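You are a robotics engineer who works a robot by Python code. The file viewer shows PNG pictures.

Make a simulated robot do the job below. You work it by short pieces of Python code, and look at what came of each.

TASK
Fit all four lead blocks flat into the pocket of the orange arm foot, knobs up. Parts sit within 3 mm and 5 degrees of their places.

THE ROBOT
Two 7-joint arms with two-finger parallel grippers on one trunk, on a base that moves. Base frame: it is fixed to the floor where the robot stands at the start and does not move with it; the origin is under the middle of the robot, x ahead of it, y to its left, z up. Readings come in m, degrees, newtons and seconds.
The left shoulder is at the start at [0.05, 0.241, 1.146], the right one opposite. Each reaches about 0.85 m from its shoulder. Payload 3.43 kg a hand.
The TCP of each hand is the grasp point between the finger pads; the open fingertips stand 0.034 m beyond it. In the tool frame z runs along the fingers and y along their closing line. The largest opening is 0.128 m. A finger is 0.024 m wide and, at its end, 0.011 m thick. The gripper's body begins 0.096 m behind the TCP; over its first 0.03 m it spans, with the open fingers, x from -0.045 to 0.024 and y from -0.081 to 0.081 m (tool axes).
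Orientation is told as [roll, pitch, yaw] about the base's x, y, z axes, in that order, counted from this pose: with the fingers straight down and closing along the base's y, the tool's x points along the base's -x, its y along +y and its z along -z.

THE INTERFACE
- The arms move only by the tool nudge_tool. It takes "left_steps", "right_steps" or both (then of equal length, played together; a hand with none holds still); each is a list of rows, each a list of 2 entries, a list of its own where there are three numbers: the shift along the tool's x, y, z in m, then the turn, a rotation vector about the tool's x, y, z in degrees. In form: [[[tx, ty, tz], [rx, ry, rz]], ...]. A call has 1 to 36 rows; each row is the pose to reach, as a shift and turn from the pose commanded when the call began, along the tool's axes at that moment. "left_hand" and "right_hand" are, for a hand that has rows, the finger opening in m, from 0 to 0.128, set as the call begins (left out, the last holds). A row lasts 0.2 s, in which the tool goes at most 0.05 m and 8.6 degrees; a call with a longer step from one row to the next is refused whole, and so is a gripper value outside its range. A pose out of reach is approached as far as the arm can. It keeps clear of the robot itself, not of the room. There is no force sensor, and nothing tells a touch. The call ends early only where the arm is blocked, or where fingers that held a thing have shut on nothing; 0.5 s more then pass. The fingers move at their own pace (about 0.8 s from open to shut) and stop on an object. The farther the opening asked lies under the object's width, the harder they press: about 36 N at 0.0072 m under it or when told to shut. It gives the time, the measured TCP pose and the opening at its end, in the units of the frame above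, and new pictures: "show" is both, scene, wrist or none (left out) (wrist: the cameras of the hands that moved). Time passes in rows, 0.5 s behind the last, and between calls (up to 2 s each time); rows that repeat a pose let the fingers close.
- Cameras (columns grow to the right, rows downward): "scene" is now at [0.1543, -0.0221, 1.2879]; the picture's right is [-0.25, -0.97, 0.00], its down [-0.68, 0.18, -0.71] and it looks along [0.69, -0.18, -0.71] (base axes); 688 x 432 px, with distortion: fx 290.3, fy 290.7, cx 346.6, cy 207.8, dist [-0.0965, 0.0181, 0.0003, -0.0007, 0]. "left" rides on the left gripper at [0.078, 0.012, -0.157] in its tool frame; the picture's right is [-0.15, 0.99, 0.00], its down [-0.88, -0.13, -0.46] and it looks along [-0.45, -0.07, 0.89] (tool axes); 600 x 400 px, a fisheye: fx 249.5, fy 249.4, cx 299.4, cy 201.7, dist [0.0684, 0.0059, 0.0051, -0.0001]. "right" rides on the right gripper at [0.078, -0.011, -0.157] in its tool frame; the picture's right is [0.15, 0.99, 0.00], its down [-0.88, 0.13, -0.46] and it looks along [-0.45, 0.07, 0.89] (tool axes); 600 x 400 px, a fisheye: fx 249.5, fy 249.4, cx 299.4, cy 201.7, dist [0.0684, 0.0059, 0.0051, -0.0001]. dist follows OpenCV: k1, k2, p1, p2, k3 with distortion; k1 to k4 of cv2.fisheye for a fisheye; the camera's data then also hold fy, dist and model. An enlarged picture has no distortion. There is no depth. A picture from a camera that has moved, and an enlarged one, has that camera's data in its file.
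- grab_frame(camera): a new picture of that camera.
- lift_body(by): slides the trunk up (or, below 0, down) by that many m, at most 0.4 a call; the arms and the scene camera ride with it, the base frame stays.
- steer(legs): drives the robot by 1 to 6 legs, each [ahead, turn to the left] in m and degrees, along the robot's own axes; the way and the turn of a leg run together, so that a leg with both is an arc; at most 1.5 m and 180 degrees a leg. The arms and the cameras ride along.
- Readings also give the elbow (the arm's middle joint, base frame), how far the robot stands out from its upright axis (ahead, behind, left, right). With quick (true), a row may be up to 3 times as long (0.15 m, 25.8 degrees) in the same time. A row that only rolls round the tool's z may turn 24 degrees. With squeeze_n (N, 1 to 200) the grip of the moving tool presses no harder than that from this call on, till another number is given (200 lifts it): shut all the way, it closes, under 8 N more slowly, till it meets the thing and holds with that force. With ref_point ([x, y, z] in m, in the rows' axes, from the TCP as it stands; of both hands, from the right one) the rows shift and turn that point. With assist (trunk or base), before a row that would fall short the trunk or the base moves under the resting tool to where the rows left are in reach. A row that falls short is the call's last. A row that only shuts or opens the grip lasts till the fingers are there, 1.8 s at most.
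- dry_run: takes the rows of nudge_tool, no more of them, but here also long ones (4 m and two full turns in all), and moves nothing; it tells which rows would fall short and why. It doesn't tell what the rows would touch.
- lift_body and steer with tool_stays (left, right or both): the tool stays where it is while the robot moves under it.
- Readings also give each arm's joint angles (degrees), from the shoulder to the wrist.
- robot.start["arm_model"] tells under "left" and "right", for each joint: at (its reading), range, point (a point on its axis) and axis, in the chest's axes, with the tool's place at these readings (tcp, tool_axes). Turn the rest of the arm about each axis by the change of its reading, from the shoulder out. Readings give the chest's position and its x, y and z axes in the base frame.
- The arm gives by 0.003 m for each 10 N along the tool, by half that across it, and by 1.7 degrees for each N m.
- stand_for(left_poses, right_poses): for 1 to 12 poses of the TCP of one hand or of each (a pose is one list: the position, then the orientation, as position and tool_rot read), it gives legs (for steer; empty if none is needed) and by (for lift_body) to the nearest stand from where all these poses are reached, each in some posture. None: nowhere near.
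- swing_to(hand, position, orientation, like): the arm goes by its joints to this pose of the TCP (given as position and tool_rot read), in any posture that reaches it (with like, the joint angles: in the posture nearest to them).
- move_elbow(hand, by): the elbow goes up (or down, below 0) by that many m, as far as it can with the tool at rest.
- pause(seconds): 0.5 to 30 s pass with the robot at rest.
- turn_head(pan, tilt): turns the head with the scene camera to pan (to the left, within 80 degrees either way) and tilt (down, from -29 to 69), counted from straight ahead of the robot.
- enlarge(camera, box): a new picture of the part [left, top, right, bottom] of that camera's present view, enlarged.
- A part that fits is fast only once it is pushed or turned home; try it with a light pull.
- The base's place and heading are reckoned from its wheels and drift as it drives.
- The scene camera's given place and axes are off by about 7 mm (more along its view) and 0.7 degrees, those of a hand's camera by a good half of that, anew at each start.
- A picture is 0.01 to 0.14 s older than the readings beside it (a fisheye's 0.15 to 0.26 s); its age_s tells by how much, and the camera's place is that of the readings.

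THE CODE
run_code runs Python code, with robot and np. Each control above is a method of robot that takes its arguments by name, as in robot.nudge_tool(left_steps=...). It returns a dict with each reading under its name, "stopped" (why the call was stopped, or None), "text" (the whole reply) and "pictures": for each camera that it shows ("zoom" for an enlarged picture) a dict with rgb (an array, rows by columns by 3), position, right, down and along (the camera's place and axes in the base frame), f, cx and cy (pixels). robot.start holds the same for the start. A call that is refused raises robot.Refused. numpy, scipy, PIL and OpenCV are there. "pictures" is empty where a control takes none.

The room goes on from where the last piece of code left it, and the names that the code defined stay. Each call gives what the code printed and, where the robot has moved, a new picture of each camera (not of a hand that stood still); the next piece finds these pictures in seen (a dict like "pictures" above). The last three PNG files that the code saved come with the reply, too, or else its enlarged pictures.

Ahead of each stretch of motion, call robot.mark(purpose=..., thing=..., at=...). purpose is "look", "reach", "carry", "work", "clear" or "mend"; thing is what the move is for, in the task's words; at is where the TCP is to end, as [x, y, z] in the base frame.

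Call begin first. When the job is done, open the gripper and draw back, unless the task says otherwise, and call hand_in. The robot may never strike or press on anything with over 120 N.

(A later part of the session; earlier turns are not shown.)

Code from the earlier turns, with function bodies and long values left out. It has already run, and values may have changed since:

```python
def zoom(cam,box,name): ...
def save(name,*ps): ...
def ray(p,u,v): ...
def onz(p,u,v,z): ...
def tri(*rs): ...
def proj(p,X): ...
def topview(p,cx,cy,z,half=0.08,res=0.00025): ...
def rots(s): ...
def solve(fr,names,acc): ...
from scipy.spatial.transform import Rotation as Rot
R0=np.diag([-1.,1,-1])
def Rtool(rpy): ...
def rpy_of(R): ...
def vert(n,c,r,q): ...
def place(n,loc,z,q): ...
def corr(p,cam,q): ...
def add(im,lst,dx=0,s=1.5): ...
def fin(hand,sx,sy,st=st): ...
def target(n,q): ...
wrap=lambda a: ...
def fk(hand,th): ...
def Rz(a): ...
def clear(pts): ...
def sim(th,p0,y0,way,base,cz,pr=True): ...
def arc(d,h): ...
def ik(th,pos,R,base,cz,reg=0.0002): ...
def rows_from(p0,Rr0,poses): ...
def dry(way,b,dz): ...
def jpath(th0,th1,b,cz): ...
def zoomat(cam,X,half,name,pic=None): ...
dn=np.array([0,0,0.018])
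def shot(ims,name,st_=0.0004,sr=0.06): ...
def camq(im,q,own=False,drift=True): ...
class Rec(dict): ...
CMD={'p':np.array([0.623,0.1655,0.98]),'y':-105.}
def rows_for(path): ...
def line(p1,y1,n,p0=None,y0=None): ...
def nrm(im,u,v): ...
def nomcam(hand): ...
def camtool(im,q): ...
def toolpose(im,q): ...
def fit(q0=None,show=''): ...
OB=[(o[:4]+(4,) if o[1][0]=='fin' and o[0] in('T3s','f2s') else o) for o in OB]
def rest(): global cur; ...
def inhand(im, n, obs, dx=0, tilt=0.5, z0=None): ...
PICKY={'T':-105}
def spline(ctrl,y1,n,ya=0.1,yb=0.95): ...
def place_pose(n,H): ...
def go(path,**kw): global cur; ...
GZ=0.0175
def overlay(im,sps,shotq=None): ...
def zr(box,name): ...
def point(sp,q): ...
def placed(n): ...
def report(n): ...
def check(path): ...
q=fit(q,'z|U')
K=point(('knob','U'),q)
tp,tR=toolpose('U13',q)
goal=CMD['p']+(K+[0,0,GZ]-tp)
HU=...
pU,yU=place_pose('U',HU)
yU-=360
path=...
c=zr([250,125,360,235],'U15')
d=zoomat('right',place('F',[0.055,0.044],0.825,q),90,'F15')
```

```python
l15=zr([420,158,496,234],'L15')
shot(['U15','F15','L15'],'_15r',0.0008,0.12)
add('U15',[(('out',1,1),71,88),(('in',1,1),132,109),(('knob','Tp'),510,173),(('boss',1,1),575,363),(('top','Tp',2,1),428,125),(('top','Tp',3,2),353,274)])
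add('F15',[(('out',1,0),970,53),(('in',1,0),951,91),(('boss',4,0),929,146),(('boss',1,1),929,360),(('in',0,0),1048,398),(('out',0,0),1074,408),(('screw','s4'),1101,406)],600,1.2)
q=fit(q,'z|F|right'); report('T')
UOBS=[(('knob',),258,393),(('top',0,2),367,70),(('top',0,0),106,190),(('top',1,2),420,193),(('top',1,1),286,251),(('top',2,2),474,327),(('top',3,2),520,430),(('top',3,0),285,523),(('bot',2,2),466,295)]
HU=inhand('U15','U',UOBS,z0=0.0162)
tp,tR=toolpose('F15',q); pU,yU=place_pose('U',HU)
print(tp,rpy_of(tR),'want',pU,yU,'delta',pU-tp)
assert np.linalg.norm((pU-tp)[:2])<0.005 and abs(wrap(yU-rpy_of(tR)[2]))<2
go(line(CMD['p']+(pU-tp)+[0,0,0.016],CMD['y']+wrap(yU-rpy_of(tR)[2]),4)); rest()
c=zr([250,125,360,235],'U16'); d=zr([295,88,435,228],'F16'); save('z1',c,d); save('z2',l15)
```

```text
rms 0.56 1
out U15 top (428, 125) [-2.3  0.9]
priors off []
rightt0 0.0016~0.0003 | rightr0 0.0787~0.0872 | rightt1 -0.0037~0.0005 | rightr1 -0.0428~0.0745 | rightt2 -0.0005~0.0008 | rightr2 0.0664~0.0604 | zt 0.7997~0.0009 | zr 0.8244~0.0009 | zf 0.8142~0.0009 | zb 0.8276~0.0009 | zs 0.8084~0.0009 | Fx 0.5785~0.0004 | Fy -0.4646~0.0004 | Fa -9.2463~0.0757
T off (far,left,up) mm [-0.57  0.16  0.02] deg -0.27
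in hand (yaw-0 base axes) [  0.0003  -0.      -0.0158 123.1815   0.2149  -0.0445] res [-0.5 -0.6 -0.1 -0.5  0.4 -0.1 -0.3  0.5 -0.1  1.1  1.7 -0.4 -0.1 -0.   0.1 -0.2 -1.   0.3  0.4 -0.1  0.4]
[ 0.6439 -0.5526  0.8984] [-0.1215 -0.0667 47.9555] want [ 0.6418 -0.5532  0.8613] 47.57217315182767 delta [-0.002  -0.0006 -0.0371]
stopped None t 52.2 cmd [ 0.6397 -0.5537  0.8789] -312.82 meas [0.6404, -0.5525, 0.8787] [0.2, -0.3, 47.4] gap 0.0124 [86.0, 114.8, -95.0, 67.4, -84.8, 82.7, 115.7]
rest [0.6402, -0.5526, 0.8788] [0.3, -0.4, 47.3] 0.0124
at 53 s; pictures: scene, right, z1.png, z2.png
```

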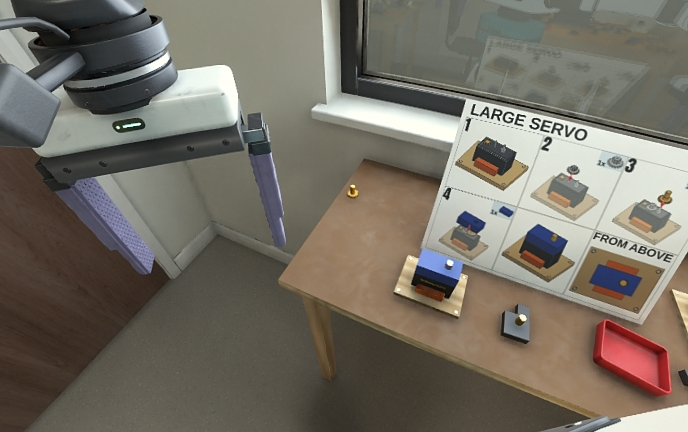

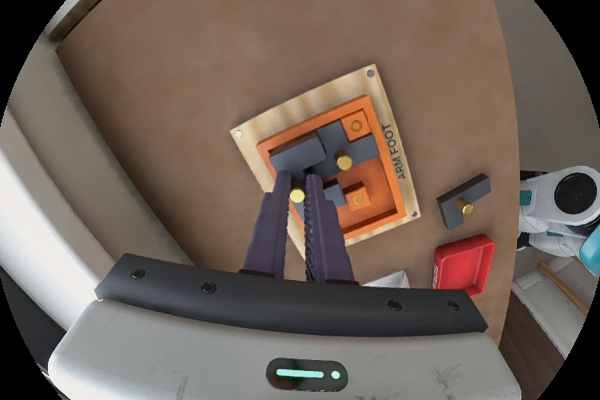

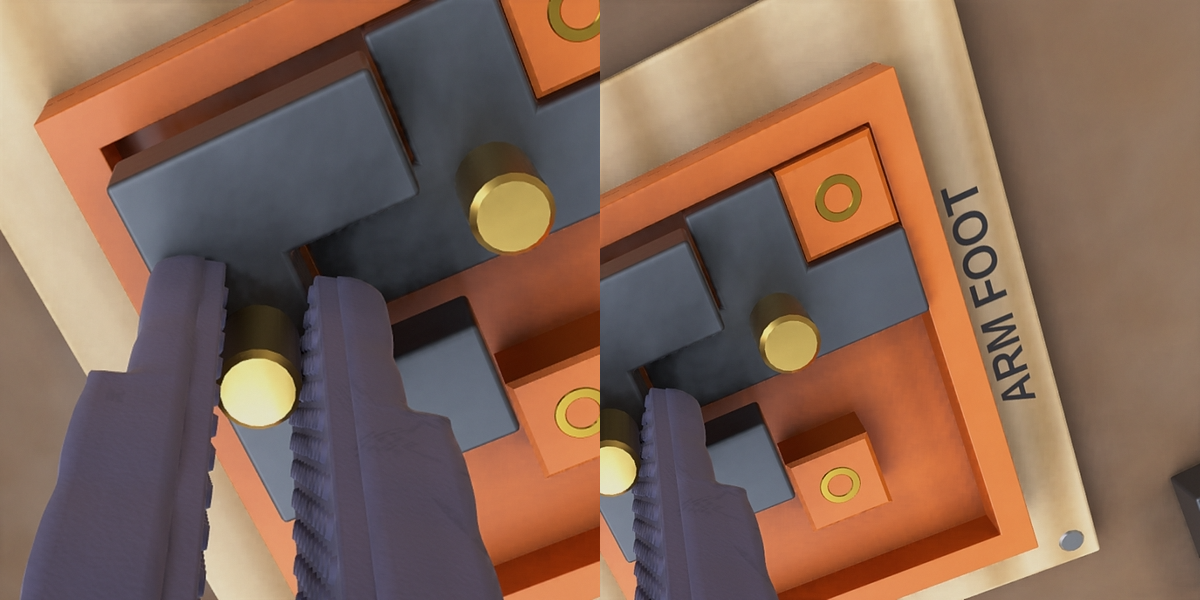

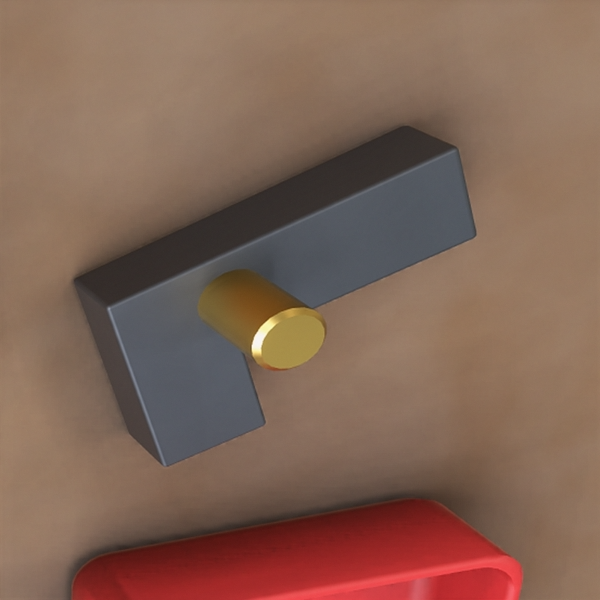

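```python
add('L15',[(('knob','L'),292,342),(('top','L',2,3),109,308),(('top','L',0,3),165,467),(('top','L',0,2),267,424),(('top','L',2,0),457,147),(('top','L',1,0),477,237),(('bot','L',2,3),73,279),(('bot','L',2,0),406,124)])
shot(['U16','F16'],'_16r',0.0008,0.12)
add('U16',[(('out',1,1),34,125),(('in',1,1),100,147),(('knob','Tp'),512,216)])
add('F16',[(('out',1,0),894,68),(('in',1,0),870,123),(('boss',4,0),838,198),(('boss',1,1),840,485),(('in',0,0),1002,535),(('out',0,0),1038,548),(('screw','s4'),1072,540)],600,1.2)
q=fit(q,'z|F'); report('T')
def offs(im,n,H):
    tp,tR=toolpose(im,q); t,a=target(n,q); down=np.array([0,0,q['k']+q['h']])
    bot=tp+tR@R0@(H[:3]-Rot.from_euler('zyx',H[3:],degrees=True).apply(down)); d=t-down-bot; dy=wrap(a-H[3]-rpy_of(tR)[2])
    print(tp,rpy_of(tR),'block bottom must go',d,'turn',round(dy,2)); return d,dy
d_,dy=offs('F16','U',HU)
```

```text
rms 0.57 1
out U15 top (428, 125) [-2.4  0.8]
priors off []
zt 0.7996~0.0009 | zr 0.8243~0.0009 | zf 0.8139~0.0009 | zb 0.8275~0.0009 | zs 0.8081~0.0009 | Fx 0.5785~0.0004 | Fy -0.4646~0.0004 | Fa -9.2707~0.0721
T off (far,left,up) mm [-0.55  0.12  0.01] deg -0.26
[ 0.6407 -0.5522  0.8777] [ 0.1551 -0.4319 47.4236] block bottom must go [ 0.001  -0.0013 -0.0166] turn 0.12
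at 53 s; pictures: none, as the robot has not moved
```

```python
g1=CMD['p']+[d_[0],d_[1],-0.0015]; g2=CMD['p']+[d_[0],d_[1],-0.0055]
go([(g1,CMD['y']+dy),(g2,CMD['y']+dy)]); rest()
c=zr([245,125,355,235],'U17'); d=zr([295,88,435,228],'F17'); save('z1',c,d)
```

```text
stopped None t 53.3 cmd [ 0.6407 -0.5549  0.8734] -312.69 meas [0.6422, -0.5548, 0.8729] [0.3, -0.3, 47.4] gap 0.0124 [86.2, 114.3, -96.2, 66.5, -84.3, 81.8, 115.1]
rest [0.6424, -0.5549, 0.8732] [0.2, -0.3, 47.4] 0.0124
at 54 s; pictures: scene, right, z1.png
```

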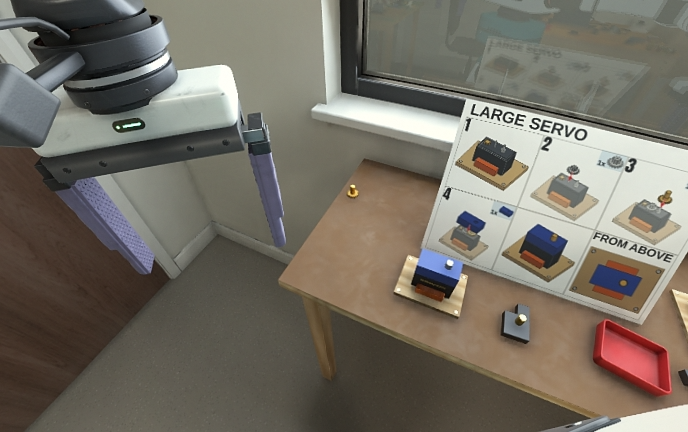

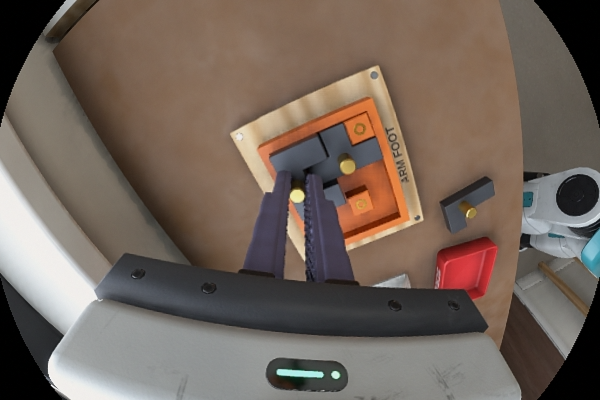

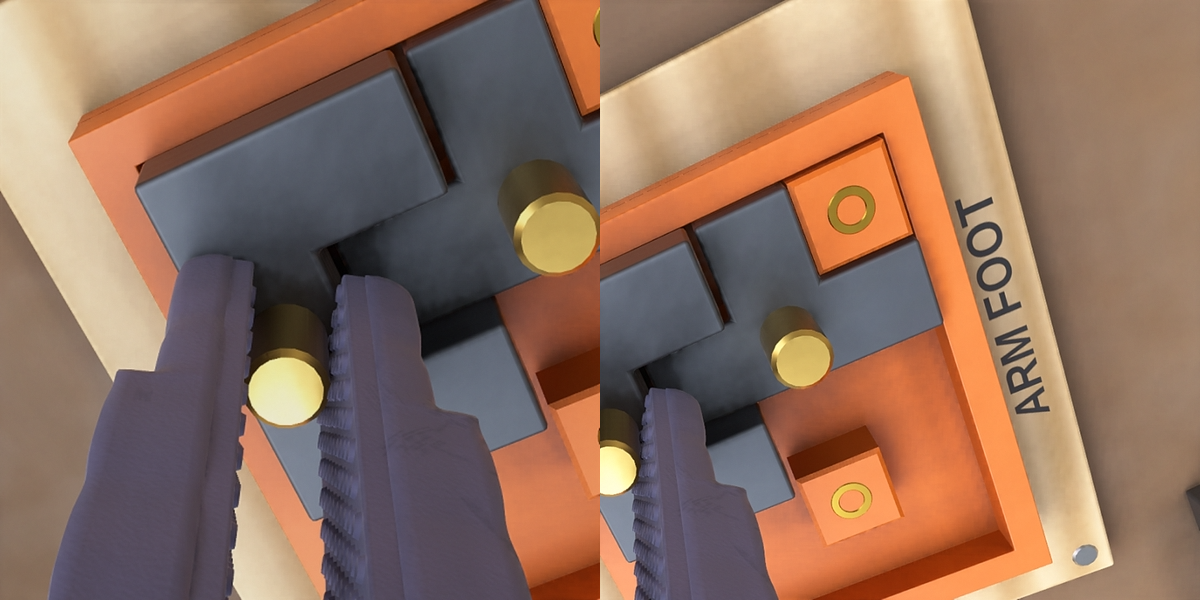

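```python
shot(['U17','F17'],'_17r',0.0008,0.12)
add('U17',[(('out',1,1),68,142),(('in',1,1),135,165),(('knob','Tp'),557,236)])
add('F17',[(('out',1,0),909,77),(('in',1,0),884,133),(('boss',4,0),851,210),(('boss',1,1),852,501),(('in',0,0),1016,551),(('out',0,0),1052,564),(('screw','s4'),1085,555)],600,1.2)
q=fit(q,'z|F'); report('T')
d_,dy=offs('F17','U',HU)
```

```text
rms 0.57 1
out U15 top (428, 125) [-2.5  0.7]
priors off []
zt 0.7997~0.0009 | zr 0.8244~0.0009 | zf 0.8139~0.0009 | zb 0.8275~0.0009 | zs 0.8081~0.0009 | Fx 0.5784~0.0004 | Fy -0.4645~0.0003 | Fa -9.2774~0.0701
T off (far,left,up) mm [-0.52  0.09 -0.01] deg -0.24
[ 0.6414 -0.554   0.8718] [ 0.255  -0.3262 47.4469] block bottom must go [ 0.0003  0.0007 -0.0107] turn 0.09
at 54 s; pictures: none, as the robot has not moved
```

```python
g1=CMD['p']+[0.0000,0.0007,0]; g2=g1+[0,0,d_[2]+0.0004]
go([(g1,CMD['y'])]+line(g2,CMD['y'],4,p0=g1)); rest()
c=zr([245,125,355,235],'U18'); d=zr([300,92,440,232],'F18'); save('z1',c,d)
```

```text
stopped None t 55.3 cmd [ 0.6407 -0.5542  0.8631] -312.69 meas [0.6412, -0.554, 0.8632] [0.2, -0.2, 47.3] gap 0.0124 [86.3, 114.1, -98.2, 66.5, -83.6, 80.1, 115.2]
rest [0.6415, -0.5537, 0.8631] [0.2, -0.2, 47.3] 0.0124
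at 56 s; pictures: scene, right, z1.png
```

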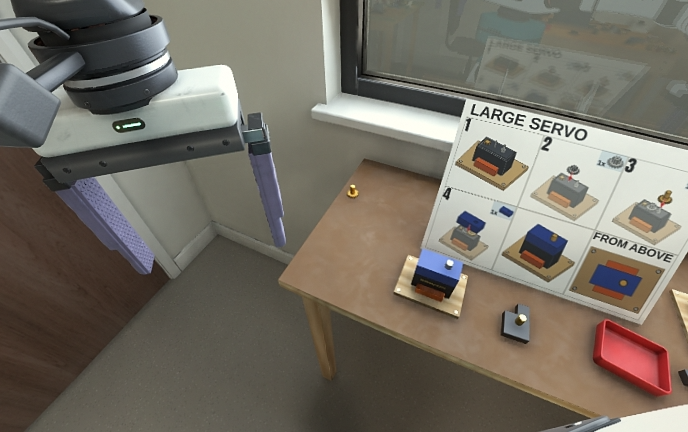

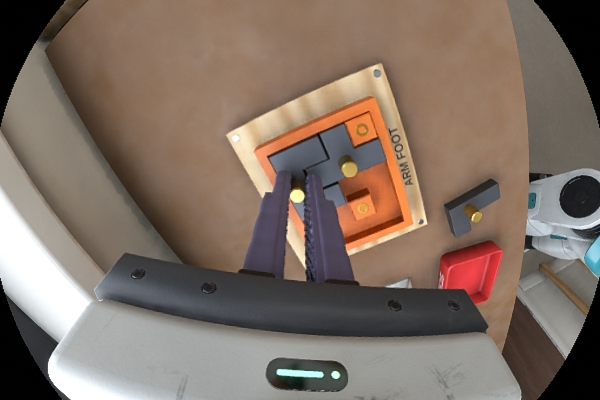

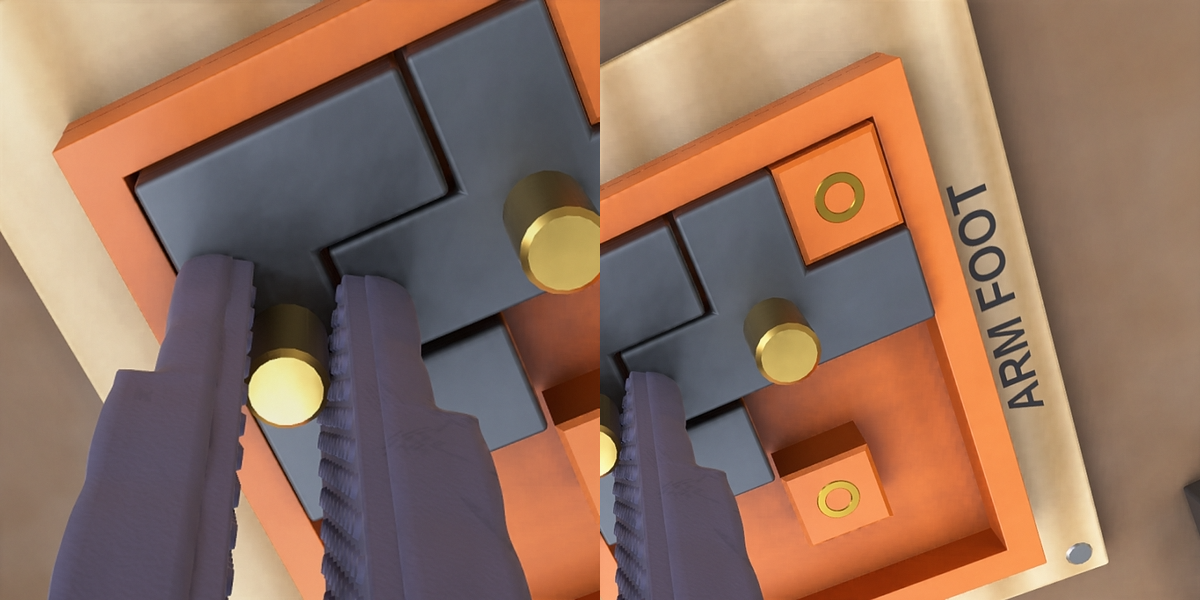

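```python
shot(['U18','F18'],'_18r',0.0008,0.12)
add('U18',[(('out',1,1),52,153),(('in',1,1),122,178),(('knob','Tp'),562,254)])
add('F18',[(('out',1,0),899,58),(('in',1,0),873,116),(('boss',4,0),839,197),(('boss',1,1),838,499),(('in',0,0),1008,550),(('out',0,0),1046,563),(('screw','s4'),1079,553)],600,1.2)
q=fit(q,'z|P'); d_,dy=offs('F18','U',HU)
assert abs(d_[2])<0.0015
robot.mark(purpose='clear',thing='U-shaped lead block',at=[float(CMD['p'][0]),float(CMD['p'][1]),0.91])
go([(CMD['p'],CMD['y'])],right_hand=0.028)
K=point(('knob','P'),q); c0=CMD['p']
path=spline([[c0[0],c0[1],0.90],[c0[0],c0[1],0.93],[0.58,-0.43,0.93],[0.55,-0.27,0.93],[K[0],K[1],0.92],[K[0],K[1],0.875]],-235,20,0.22,0.95)
check(path)
```

```text
rms 0.57 1
out U15 top (428, 125) [-2.7  0.7]
priors off []
zt 0.7997~0.0009 | zr 0.8245~0.0009 | zf 0.8140~0.0009 | zb 0.8276~0.0009 | zs 0.8081~0.0009 | Px 0.5257~0.0003 | Py -0.1001~0.0004 | Pa -7.1046~0.1231 | Pkc 0.0243~0.0002 | Pkr 0.0287~0.0002
[ 0.6413 -0.5524  0.8618] [ 0.1462 -0.3811 47.3471] block bottom must go [ 0.0002 -0.0007 -0.0007] turn 0.19
stopped None t 56.5 cmd [ 0.6407 -0.5542  0.8631] -312.69 meas [0.6416, -0.5537, 0.8636] [0.2, -0.2, 47.3] gap 0.0284 [86.3, 114.0, -98.2, 66.4, -83.5, 80.0, 115.2]
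max step 0.0341 6.05
[[   0.641   -0.554    0.867 -312.692    0.115    0.204    0.      66.618  115.384]
 [   0.641   -0.554    0.877 -312.692    0.118    0.207    0.      66.922  115.525]
 [   0.64    -0.553    0.894 -312.692    0.123    0.211    0.      67.553  115.862]
 [   0.636   -0.545    0.916 -312.692    0.126    0.215    0.      70.95   117.853]
 [   0.624   -0.519    0.926 -312.033    0.106    0.209    0.      80.212  122.714]
 [   0.61    -0.488    0.929 -308.173    0.079    0.203    0.      89.949  124.973]
 [   0.597   -0.457    0.93  -302.157    0.055    0.199    0.      98.699  124.937]
 [   0.585   -0.425    0.93  -296.11     0.036    0.2      0.     106.599  124.916]
 [   0.576   -0.392    0.93  -290.063    0.028    0.205    0.     113.71   125.108]
 [   0.568   -0.359    0.93  -284.015    0.032    0.213    0.     120.064  125.634]
 [   0.562   -0.325    0.929 -277.968    0.04     0.223    0.     125.662  126.579]
 [   0.558   -0.291    0.929 -271.921    0.049    0.231    0.     130.469  127.999]
 [   0.555   -0.257    0.927 -265.874    0.055    0.237    0.     134.42   129.889]
 [   0.553   -0.223    0.925 -259.827    0.061    0.243    0.     137.448  132.159]
 [   0.552   -0.189    0.921 -253.78     0.064    0.247    0.     139.508  134.581]
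 [   0.551   -0.16     0.914 -247.733    0.065    0.247    0.     140.482  135.864]
 [   0.551   -0.14     0.902 -241.686    0.062    0.244    0.     140.631  134.776]
 [   0.551   -0.13     0.888 -236.663    0.057    0.239    0.     140.402  132.133]
 [   0.551   -0.128    0.878 -235.       0.052    0.234    0.     140.158  131.128]
 [   0.551   -0.128    0.875 -235.       0.05     0.233    0.     140.067  131.222]]
every row is in reach
at 57 s; pictures: scene, right
```

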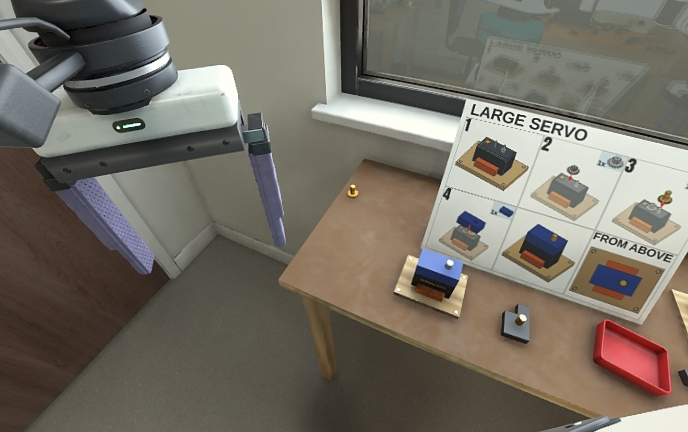

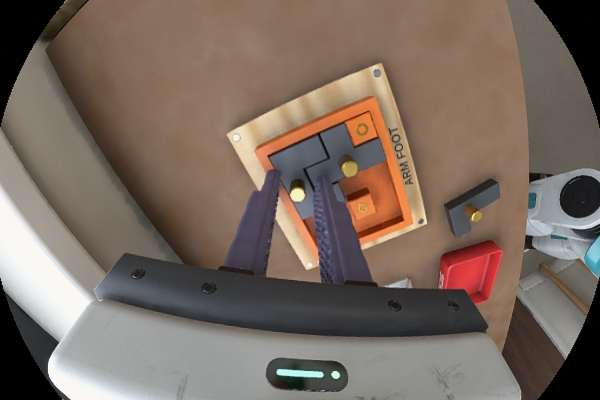

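```python
robot.mark(purpose='reach',thing='P-shaped lead block',at=[float(K[0]),float(K[1]),float(K[2]+GZ)])
go(path); rest()
c=zoomat('right',K-dn,50,'P19'); d=zoomat('scene',K,28,'P19s'); save('z1',c,d)
```

```text
stopped None t 61.0 cmd [ 0.5511 -0.1277  0.875 ] -235.0 meas [0.5499, -0.1271, 0.8717] [0.2, 0.1, 125.0] gap 0.0284 [76.2, 94.6, -85.8, 140.1, -96.6, 83.2, 131.7]
rest [0.5501, -0.127, 0.8719] [0.1, 0.1, 125.0] 0.0284
at 61 s; pictures: scene, right, z1.png
```

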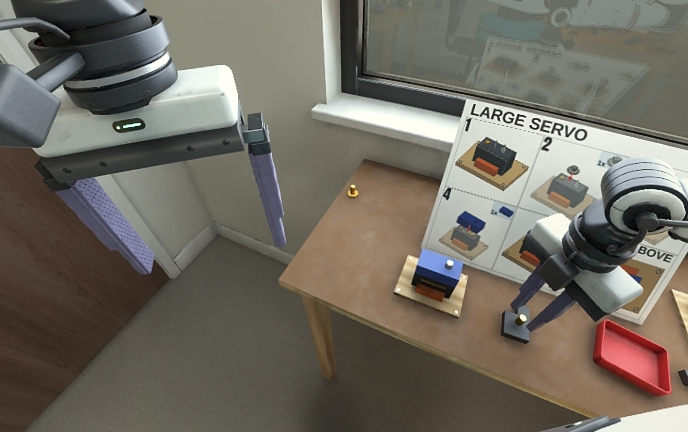

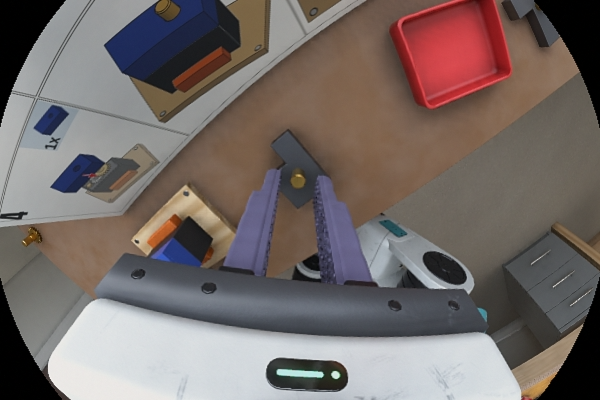

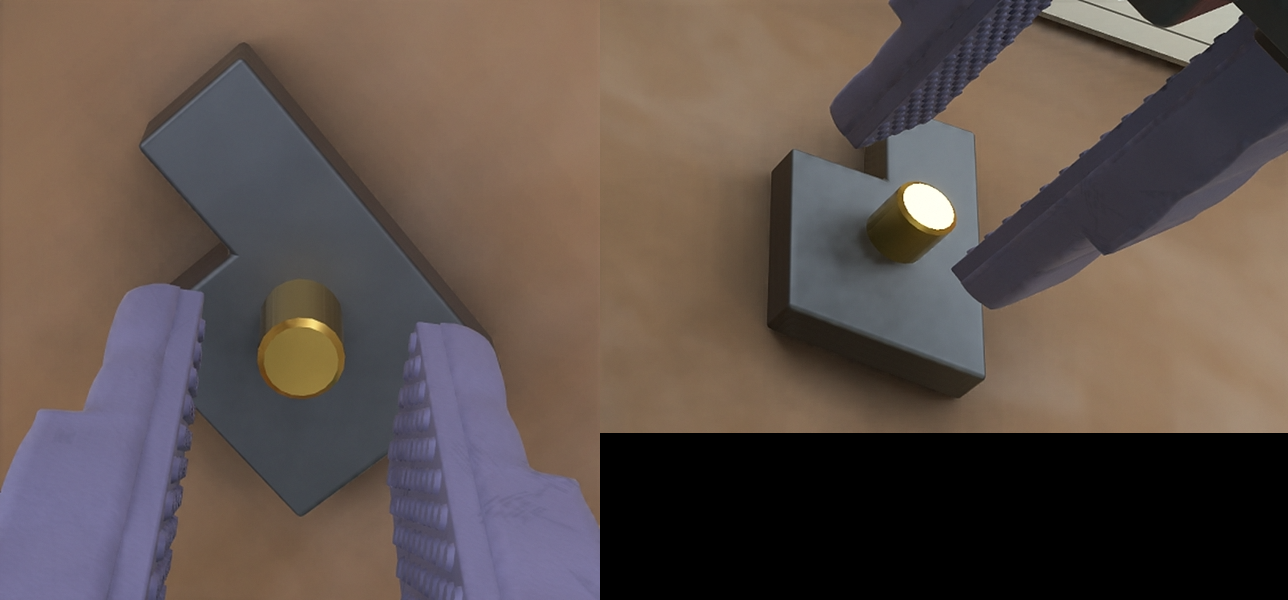

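```python
shot(['P19'],'_19r',0.0008,0.12)
add('P19',[(('knob','P'),301,361),(('top','P',2,3),241,57),(('top','P',1,3),139,147),(('top','P',1,2),236,256),(('top','P',0,0),301,518),(('bot','P',2,3),244,40)])
q=fit(q,'z|P'); K=point(('knob','P'),q)
tp,tR=toolpose('P19',q); print(tp,rpy_of(tR),'knob in tool',tR.T@(K-tp))
GZ=0.018
goal=CMD['p']+(K+[0,0,GZ]-tp); print(goal)
assert np.linalg.norm(goal[:2]-CMD['p'][:2])<0.004 and 0.846<goal[2]<0.854
go(line(goal,CMD['y'],4))
go([(goal,CMD['y'])],right_hand=0.0); rest()
c=zr([245,125,355,235],'P20'); d=zoomat('scene',K,28,'P20s'); save('z1',c,d)
```

```text
rms 0.57 1
out U15 top (428, 125) [-2.7  0.7]
priors off []
zt 0.7998~0.0008 | zr 0.8246~0.0009 | zf 0.8140~0.0009 | zb 0.8277~0.0009 | zs 0.8082~0.0009 | Px 0.5256~0.0003 | Py -0.1001~0.0004 | Pa -7.0559~0.1122 | Pkc 0.0242~0.0001 | Pkr 0.0286~0.0002
[ 0.5507 -0.1263  0.8721] [  0.2316   0.0456 125.0834] knob in tool [0.0013 0.0003 0.041 ]
[ 0.5515 -0.129   0.852 ]
stopped None t 62.7 cmd [ 0.5515 -0.129   0.852 ] -235.0 meas [0.5522, -0.1278, 0.8492] [0.1, 0.1, 125.0] gap 0.0284 [73.0, 93.9, -88.4, 139.1, -100.9, 79.3, 132.1]
stopped None t 63.4 cmd [ 0.5515 -0.129   0.852 ] -235.0 meas [0.5521, -0.1278, 0.8492] [0.1, 0.1, 125.0] gap 0.0123 [73.0, 93.9, -88.4, 139.1, -100.9, 79.3, 132.1]
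rest [0.5522, -0.1278, 0.8492] [0.1, 0.1, 125.0] 0.0122
at 64 s; pictures: scene, right, z1.png
```

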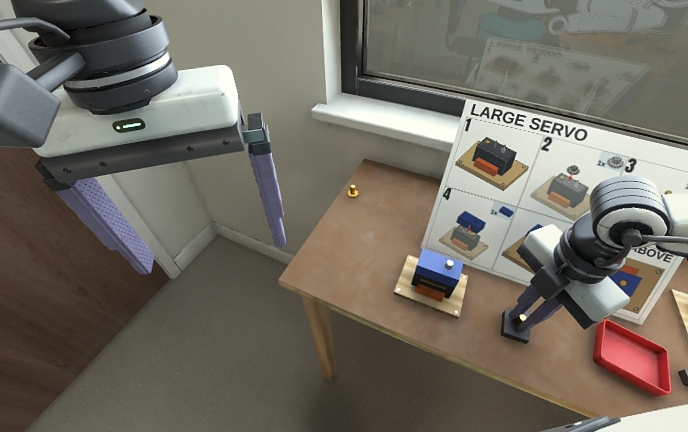

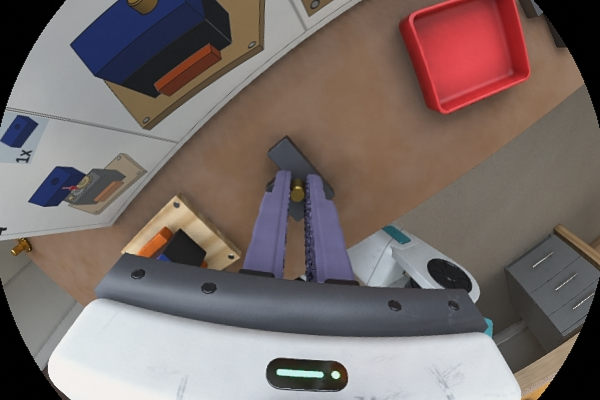

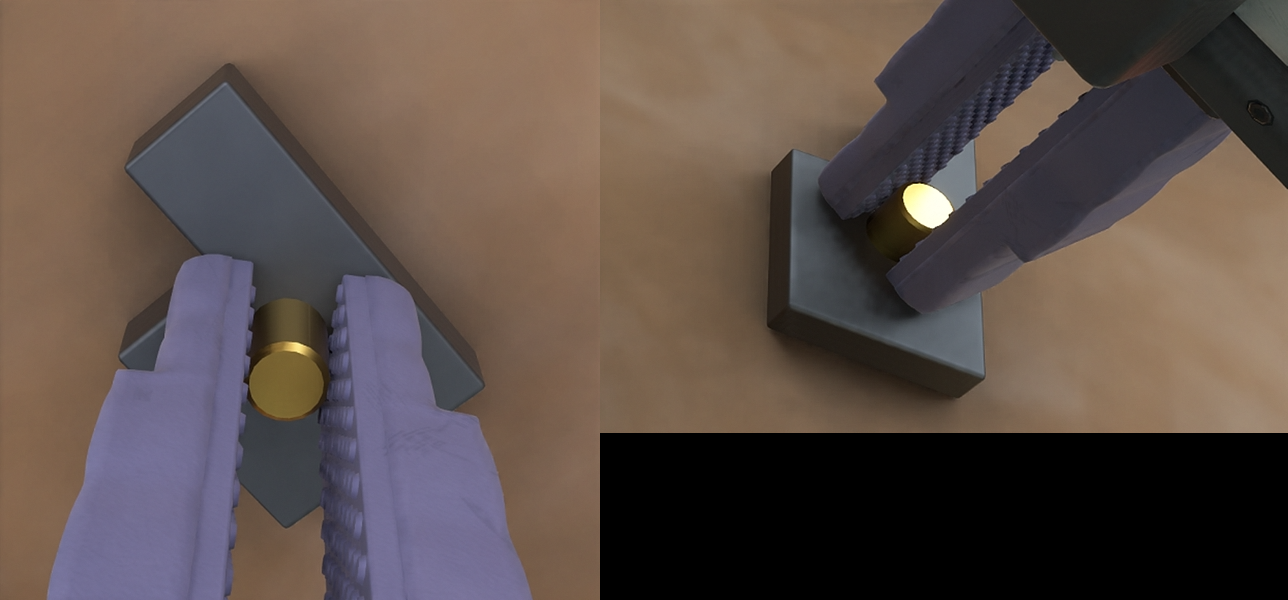

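```python
PICKY['P']=-235
POBS=[(('knob',),286,384),(('top',2,3),226,80),(('top',1,3),124,168),(('top',0,2),118,358),(('top',2,0),486,386),(('top',0,0),286,529),(('bot',2,3),229,61)]
HP=inhand('P20','P',POBS,z0=0.018)
pP,yP=place_pose('P',HP); print(pP,yP)
c0=CMD['p']
path=spline([[c0[0],c0[1],0.89],[0.548,-0.16,0.92],[0.54,-0.30,0.92],[0.55,-0.42,0.92],[0.61,-0.485,0.92],[pP[0],pP[1],0.915],[pP[0],pP[1],pP[2]+0.022]],yP,31,0.06,0.85)
check(path)
```

```text
in hand (yaw-0 base axes) [ -0.0003   0.      -0.0177 228.0512   0.0703  -0.2472] res [ 0.5 -0.4 -0.5  0.5 -0.4 -0.1 -0.4 -1.  -0.   0.7  0.6  0.   0.2  0.3  0.1 -0.5  0.3]
[ 0.6337 -0.4936  0.863 ] -57.3373649737741
max step 0.0197 8.24
[[   0.551   -0.129    0.853 -235.       0.043    0.221    0.     139.192  131.49 ]
 [   0.551   -0.129    0.857 -234.959    0.044    0.223    0.     139.372  131.308]
 [   0.551   -0.13     0.864 -233.078    0.045    0.227    0.     139.649  129.148]
 [   0.551   -0.131    0.873 -228.392    0.049    0.231    0.     140.     123.947]
 [   0.551   -0.135    0.884 -220.975    0.054    0.236    0.     140.389  115.55 ]
 [   0.55    -0.142    0.895 -212.732    0.06     0.242    0.     140.758  105.43 ]
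 [   0.549   -0.155    0.905 -204.488    0.063    0.246    0.     140.989   94.02 ]
 [   0.548   -0.173    0.912 -196.244    0.066    0.248    0.     140.933   81.43 ]
 [   0.546   -0.193    0.916 -188.       0.066    0.248    0.     140.515   68.363]
 [   0.545   -0.212    0.918 -179.756    0.065    0.247    0.     139.742   55.166]
 [   0.544   -0.232    0.919 -171.513    0.064    0.246    0.     138.623   41.944]
 [   0.544   -0.252    0.92  -163.269    0.062    0.244    0.     137.171   28.768]
 [   0.543   -0.271    0.92  -155.025    0.06     0.242    0.     135.398   15.689]
 [   0.543   -0.291    0.92  -146.781    0.057    0.239    0.     133.316    2.74 ]
 [   0.543   -0.311    0.92  -138.537    0.054    0.237    0.     130.932  -10.056]
 [   0.544   -0.331    0.92  -130.294    0.051    0.233    0.     128.246  -22.684]
 [   0.546   -0.35     0.92  -122.05     0.047    0.229    0.     125.247  -35.128]
 [   0.548   -0.37     0.92  -113.806    0.043    0.225    0.     121.925  -47.38 ]
 [   0.552   -0.389    0.92  -105.562    0.043    0.221    0.     118.256  -59.426]
 [   0.557   -0.408    0.92   -97.318    0.045    0.217    0.     114.216  -71.239]
 [   0.565   -0.426    0.92   -89.075    0.048    0.213    0.     109.796  -82.773]
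 [   0.575   -0.443    0.92   -80.831    0.053    0.208    0.     105.05   -94.02 ]
 [   0.588   -0.459    0.92   -72.587    0.058    0.202    0.     100.041 -105.009]
 [   0.601   -0.472    0.919  -64.882    0.055    0.197    0.      95.033 -115.139]
 [   0.614   -0.482    0.918  -59.777    0.052    0.191    0.      90.563 -122.189]
 [   0.625   -0.489    0.913  -57.48     0.049    0.185    0.      86.948 -125.916]
 [   0.631   -0.492    0.905  -57.337    0.047    0.178    0.      85.026 -126.752]
 [   0.633   -0.493    0.896  -57.337    0.046    0.174    0.      84.357 -126.969]
 [   0.634   -0.494    0.89   -57.337    0.046    0.171    0.      84.123 -127.034]
 [   0.634   -0.494    0.886  -57.337    0.046    0.17     0.      84.04  -127.053]
 [   0.634   -0.494    0.885  -57.337    0.046    0.17     0.      84.02  -127.056]]
every row is in reach
at 64 s; pictures: scene
```

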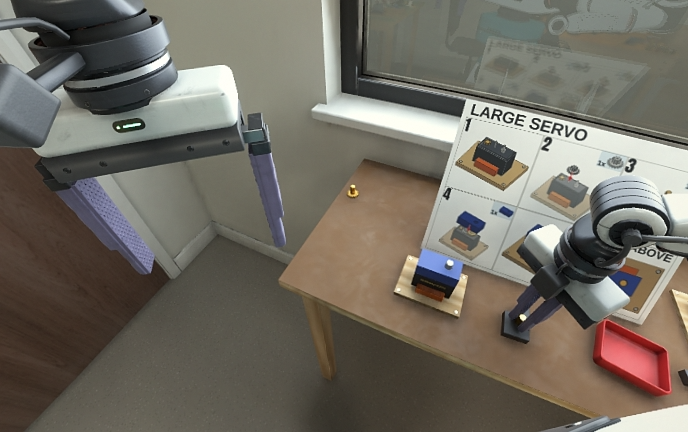

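```python
robot.mark(purpose='carry',thing='P-shaped lead block',at=[float(x) for x in pP])
go(path); rest()
c=zr([250,100,380,230],'P21'); d=zr([165,100,305,240],'F21'); save('z1',c,d)
```

```text
stopped None t 70.6 cmd [ 0.6337 -0.4936  0.885 ] -57.34 meas [0.6363, -0.4935, 0.884] [-0.3, 0.0, -57.5] gap 0.0122 [85.6, 118.7, -92.7, 83.9, -87.4, 83.8, -126.6]
rest [0.6364, -0.4935, 0.884] [-0.3, 0.0, -57.5] 0.0122
at 71 s; pictures: scene, right, z1.png
```

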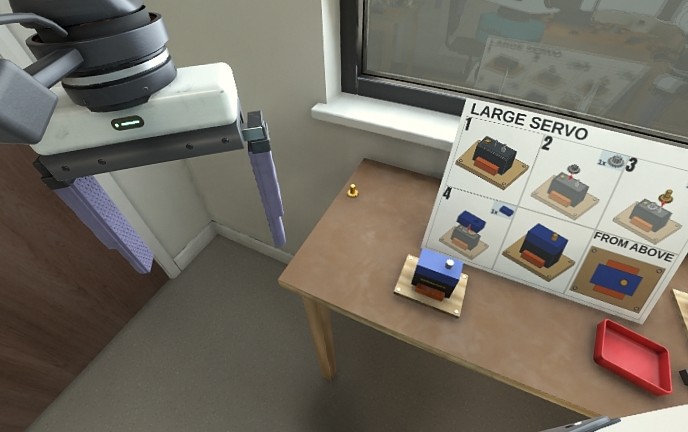

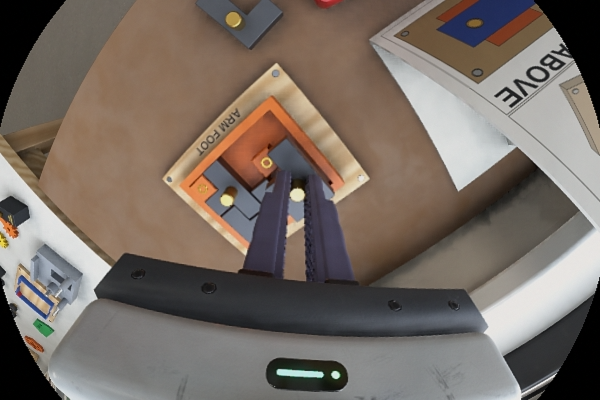

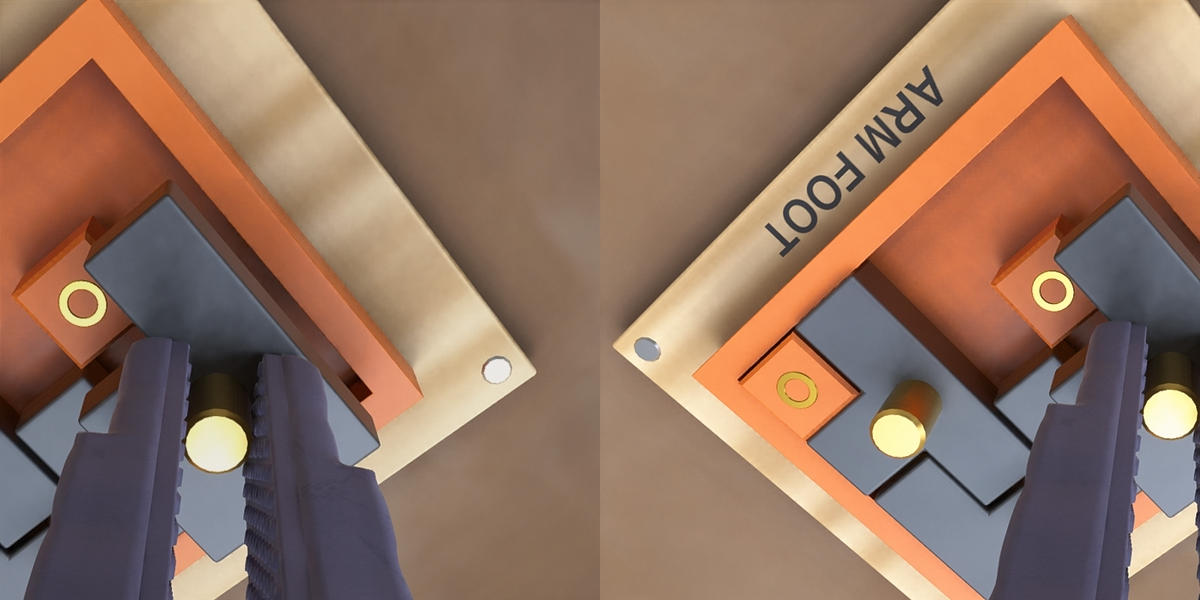

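```python
shot(['P21','F21'],'_21r',0.0008,0.12); placed('U')
add('P21',[(('in',0,0),92,58),(('boss',1,1),83,303),(('in',0,1),373,394),(('out',0,1),423,396),(('screw','s6'),496,370)],0,1.2)
add('F21',[(('in',0,0),1061,77),(('boss',1,1),1052,291),(('boss',4,0),797,390),(('in',1,0),737,380),(('out',1,0),691,376),(('screw','s5'),648,349),(('knob','Tp'),898,436),(('top','Up',0,2),872,498),(('top','Up',1,2),925,453),(('top','Up',2,2),994,403),(('top','Up',1,1),989,516)],600,1.3)
q=fit(q,'z|F'); report('T'); report('U')
HP2=inhand('P21','P',[(('knob',),216,443),(('top',2,3),167,193),(('top',1,3),84,265),(('top',0,2),79,421),(('top',2,0),381,445),(('top',0,0),216,563),(('bot',2,3),170,178)],z0=0.018)
HP=(HP+HP2)/2
d_,dy=offs('F21','P',HP)
assert np.linalg.norm(d_[:2])<0.005 and abs(dy)<2
go(line(CMD['p']+d_+[0,0,0.015],CMD['y']+dy,3)); rest()
c=zr([250,100,380,230],'P22'); d=zr([165,100,305,240],'F22'); save('z1',c,d)
```

```text
rms 0.58 1
out F21 top (389, 516) [-1.8 -2.2]
out U15 top (428, 125) [-2.7  0.7]
priors off []
zt 0.7998~0.0008 | zr 0.8246~0.0009 | zf 0.8141~0.0009 | zb 0.8277~0.0009 | zs 0.8082~0.0009 | Fx 0.5782~0.0003 | Fy -0.4643~0.0003 | Fa -9.2823~0.0665
T off (far,left,up) mm [-0.42  0.1  -0.06] deg -0.24
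U off (far,left,up) mm [-0.39  0.06  0.03] deg -1.28
in hand (yaw-0 base axes) [ -0.0004   0.      -0.0179 227.9971  -0.0464  -0.0249] res [ 0.5 -0.5 -0.   0.4 -0.6  0.1 -0.8 -0.4 -0.1  0.7  0.7 -0.4  0.3 -0.  -0.1 -0.   0.1]
[ 0.6353 -0.4943  0.8838] [ -0.2135  -0.1271 -57.4918] block bottom must go [-0.0015  0.0009 -0.0207] turn 0.19
stopped None t 72.0 cmd [ 0.6322 -0.4928  0.8793] -57.15 meas [0.6323, -0.4933, 0.8785] [0.2, -0.3, -57.0] gap 0.0122 [85.7, 119.2, -93.9, 84.5, -87.2, 82.3, -127.1]
rest [0.6323, -0.4932, 0.8785] [0.2, -0.3, -57.0] 0.0122
at 73 s; pictures: scene, right, z1.png
```

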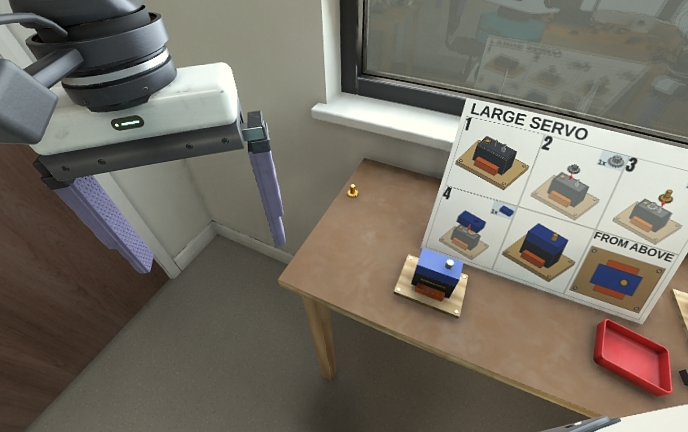

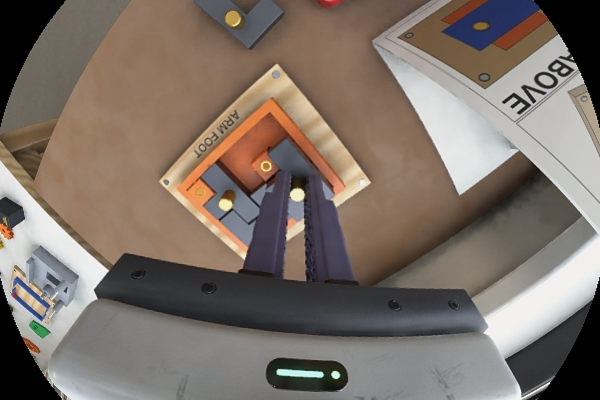

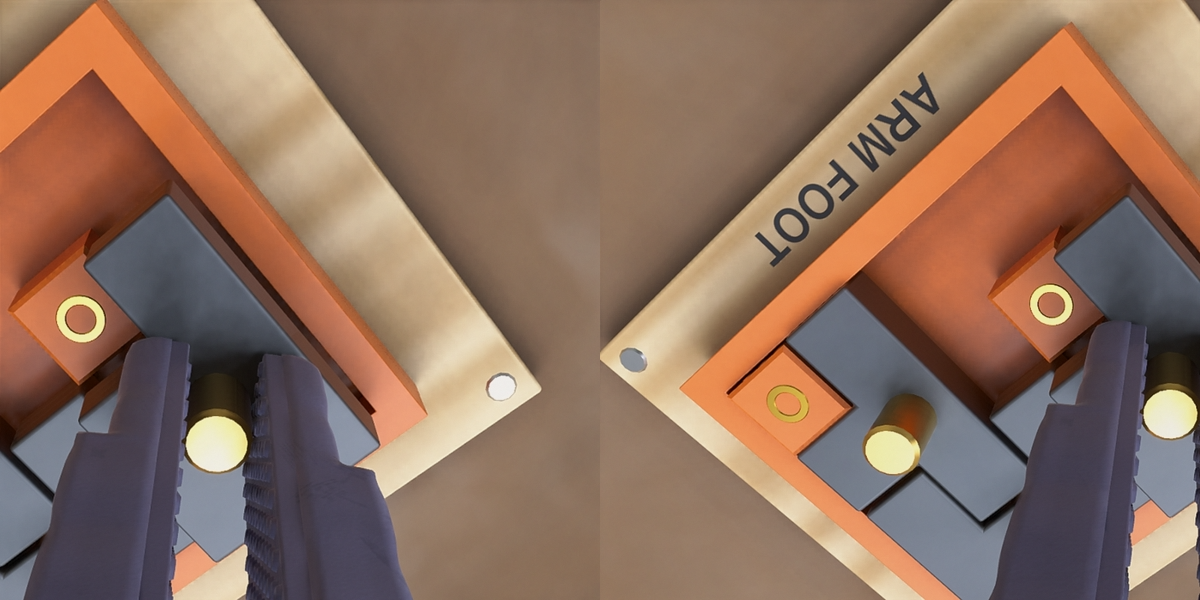

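```python
shot(['P22','F22'],'_22r',0.0008,0.12)
OB=[o for o in OB if not((o[0]=='F21' and o[2]==389) or (o[0]=='U15' and o[2]==428))]
add('P22',[(('in',0,0),93,69),(('boss',1,1),81,319),(('in',0,1),377,411),(('out',0,1),428,413),(('screw','s6'),501,387)],0,1.2)
add('F22',[(('in',0,0),1061,86),(('boss',1,1),1051,305),(('boss',4,0),788,404),(('in',1,0),726,393),(('out',1,0),679,388),(('screw','s5'),633,360),(('knob','Tp'),890,453),(('top','Up',0,2),865,513),(('top','Up',2,2),990,419)],600,1.3)
q=fit(q,'z|F'); report('T'); report('U')
d_,dy=offs('F22','P',HP)
```

```text
rms 0.56 1
priors off []
zt 0.7998~0.0008 | zr 0.8246~0.0009 | zf 0.8140~0.0009 | zb 0.8277~0.0009 | zs 0.8082~0.0009 | Fx 0.5783~0.0003 | Fy -0.4643~0.0003 | Fa -9.2777~0.0657
T off (far,left,up) mm [-0.34  0.06 -0.04] deg -0.14
U off (far,left,up) mm [-0.45 -0.16 -0.01] deg -1.52
[ 0.634  -0.4937  0.8774] [  0.1823  -0.2236 -57.0374] block bottom must go [-0.0005  0.0001 -0.0143] turn -0.26
at 73 s; pictures: none, as the robot has not moved
```

```python
g1=CMD['p']+[-0.0004,0,-0.001]; g2=CMD['p']+[-0.0004,0,d_[2]+0.0002]; y1=CMD['y']-0.15
go([(g1,y1)]+line(g2,y1,5,p0=g1,y0=y1)); rest()
c=zr([250,100,380,230],'P23'); d=zr([155,100,305,250],'F23'); save('z1',c,d)
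```

```text
stopped None t 74.1 cmd [ 0.6318 -0.4928  0.8652] -57.3 meas [0.6333, -0.492, 0.8643] [0.3, 0.4, -57.1] gap 0.0122 [87.4, 118.8, -97.1, 83.8, -87.4, 80.8, -127.3]
rest [0.6333, -0.492, 0.8642] [0.3, 0.3, -57.1] 0.0122
at 75 s; pictures: scene, right, z1.png
```

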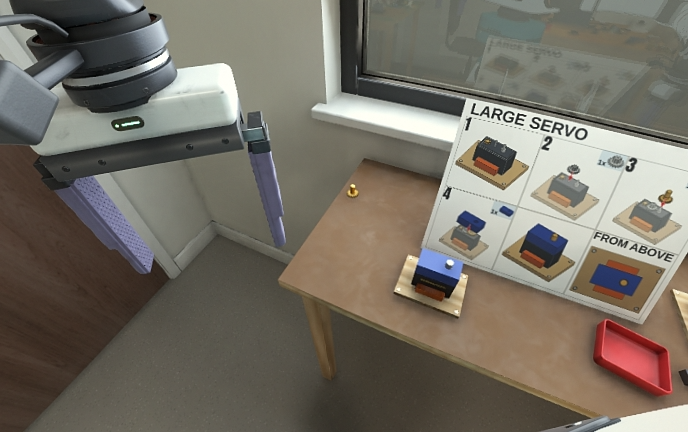

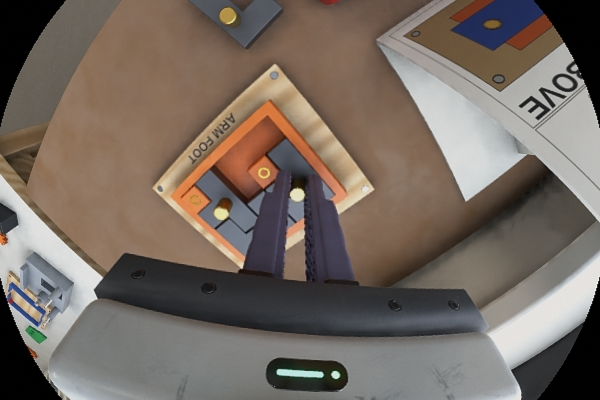

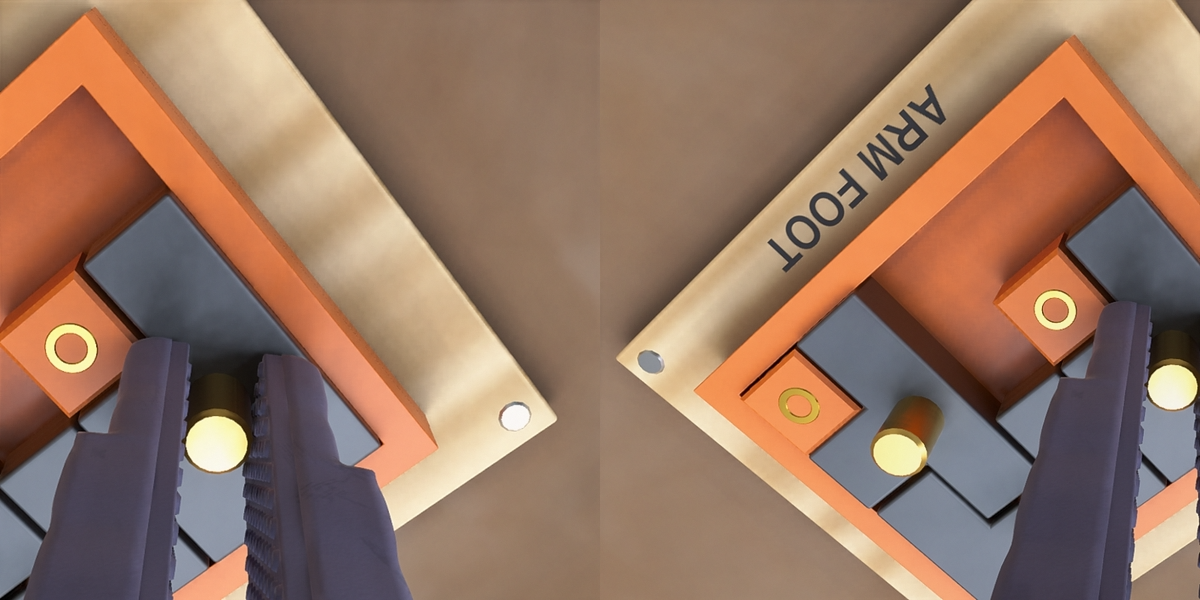

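```python
shot(['P23','F23'],'_23r',0.0008,0.12)
add('P23',[(('in',0,0),83,84),(('boss',1,1),72,348),(('in',0,1),385,444),(('out',0,1),439,446),(('screw','s6'),515,416)],0,1.2)
add('F23',[(('in',0,0),1064,97),(('boss',1,1),1056,310),(('boss',4,0),799,406),(('in',1,0),739,395),(('out',1,0),693,390),(('screw','s5'),651,361),(('knob','Tp'),899,455)],600,1.3)
q=fit(q,'z|L'); d_,dy=offs('F23','P',HP)
assert abs(d_[2])<0.0015 and np.linalg.norm(d_[:2])<0.0013
robot.mark(purpose='clear',thing='P-shaped lead block',at=[float(CMD['p'][0]),float(CMD['p'][1]),0.91])
go([(CMD['p'],CMD['y'])],right_hand=0.028)
K=point(('knob','L'),q); c0=CMD['p']
path=spline([[c0[0],c0[1],0.895],[c0[0],c0[1],0.92],[K[0],K[1],0.92],[K[0],K[1],0.9],[K[0],K[1],0.876]],-50,12,0.25,0.9)
check(path)
robot.mark(purpose='reach',thing='L-shaped lead block',at=[float(K[0]),float(K[1]),float(K[2]+GZ)])
go(path); rest()
c=zoomat('right',K-dn,50,'L24'); save('z1',c)
```

```text
rms 0.56 1
priors off []
zt 0.7998~0.0008 | zr 0.8245~0.0009 | zf 0.8139~0.0009 | zb 0.8277~0.0009 | zs 0.8081~0.0009 | Lx 0.4670~0.0003 | Ly -0.3894~0.0003 | La -3.2175~0.1459 | Lkc 0.0328~0.0002 | Lkr 0.0436~0.0002
[ 0.6336 -0.4932  0.8632] [  0.2063   0.0658 -57.0691] block bottom must go [ 0.     -0.0006 -0.0001] turn -0.23
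stopped None t 75.2 cmd [ 0.6318 -0.4928  0.8652] -57.3 meas [0.6338, -0.4919, 0.8641] [0.3, 0.3, -57.1] gap 0.0286 [87.4, 118.8, -97.1, 84.0, -87.5, 80.7, -127.2]
max step 0.0229 1.06
[[   0.632   -0.493    0.869  -57.302    0.046    0.165    0.      84.04  -127.061]
 [   0.632   -0.493    0.881  -57.302    0.045    0.169    0.      84.327 -127.005]
 [   0.629   -0.491    0.9    -57.302    0.046    0.177    0.      85.463 -126.62 ]
 [   0.613   -0.483    0.913  -56.726    0.052    0.189    0.      90.309 -125.41 ]
 [   0.594   -0.472    0.917  -55.662    0.064    0.201    0.      96.14  -124.438]
 [   0.574   -0.461    0.919  -54.598    0.067    0.214    0.     101.741 -123.693]
 [   0.554   -0.449    0.918  -53.534    0.071    0.227    0.     107.077 -123.191]
 [   0.534   -0.438    0.916  -52.47     0.076    0.241    0.     112.15  -122.938]
 [   0.515   -0.428    0.908  -51.407    0.083    0.251    0.     116.701 -122.994]
 [   0.509   -0.425    0.891  -50.355    0.079    0.247    0.     118.032 -123.691]
 [   0.509   -0.425    0.88   -50.       0.075    0.242    0.     117.936 -123.919]
 [   0.509   -0.425    0.876  -50.       0.073    0.241    0.     117.864 -123.859]]
every row is in reach
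stopped None t 78.1 cmd [ 0.5088 -0.4246  0.876 ] -50.0 meas [0.5096, -0.4251, 0.874] [0.0, -0.1, -50.1] gap 0.0286 [88.8, 142.8, -96.5, 118.1, -92.7, 83.1, -123.6]
rest [0.5096, -0.4253, 0.8741] [0.0, -0.1, -50.1] 0.0286
at 79 s; pictures: scene, right, z1.png
```

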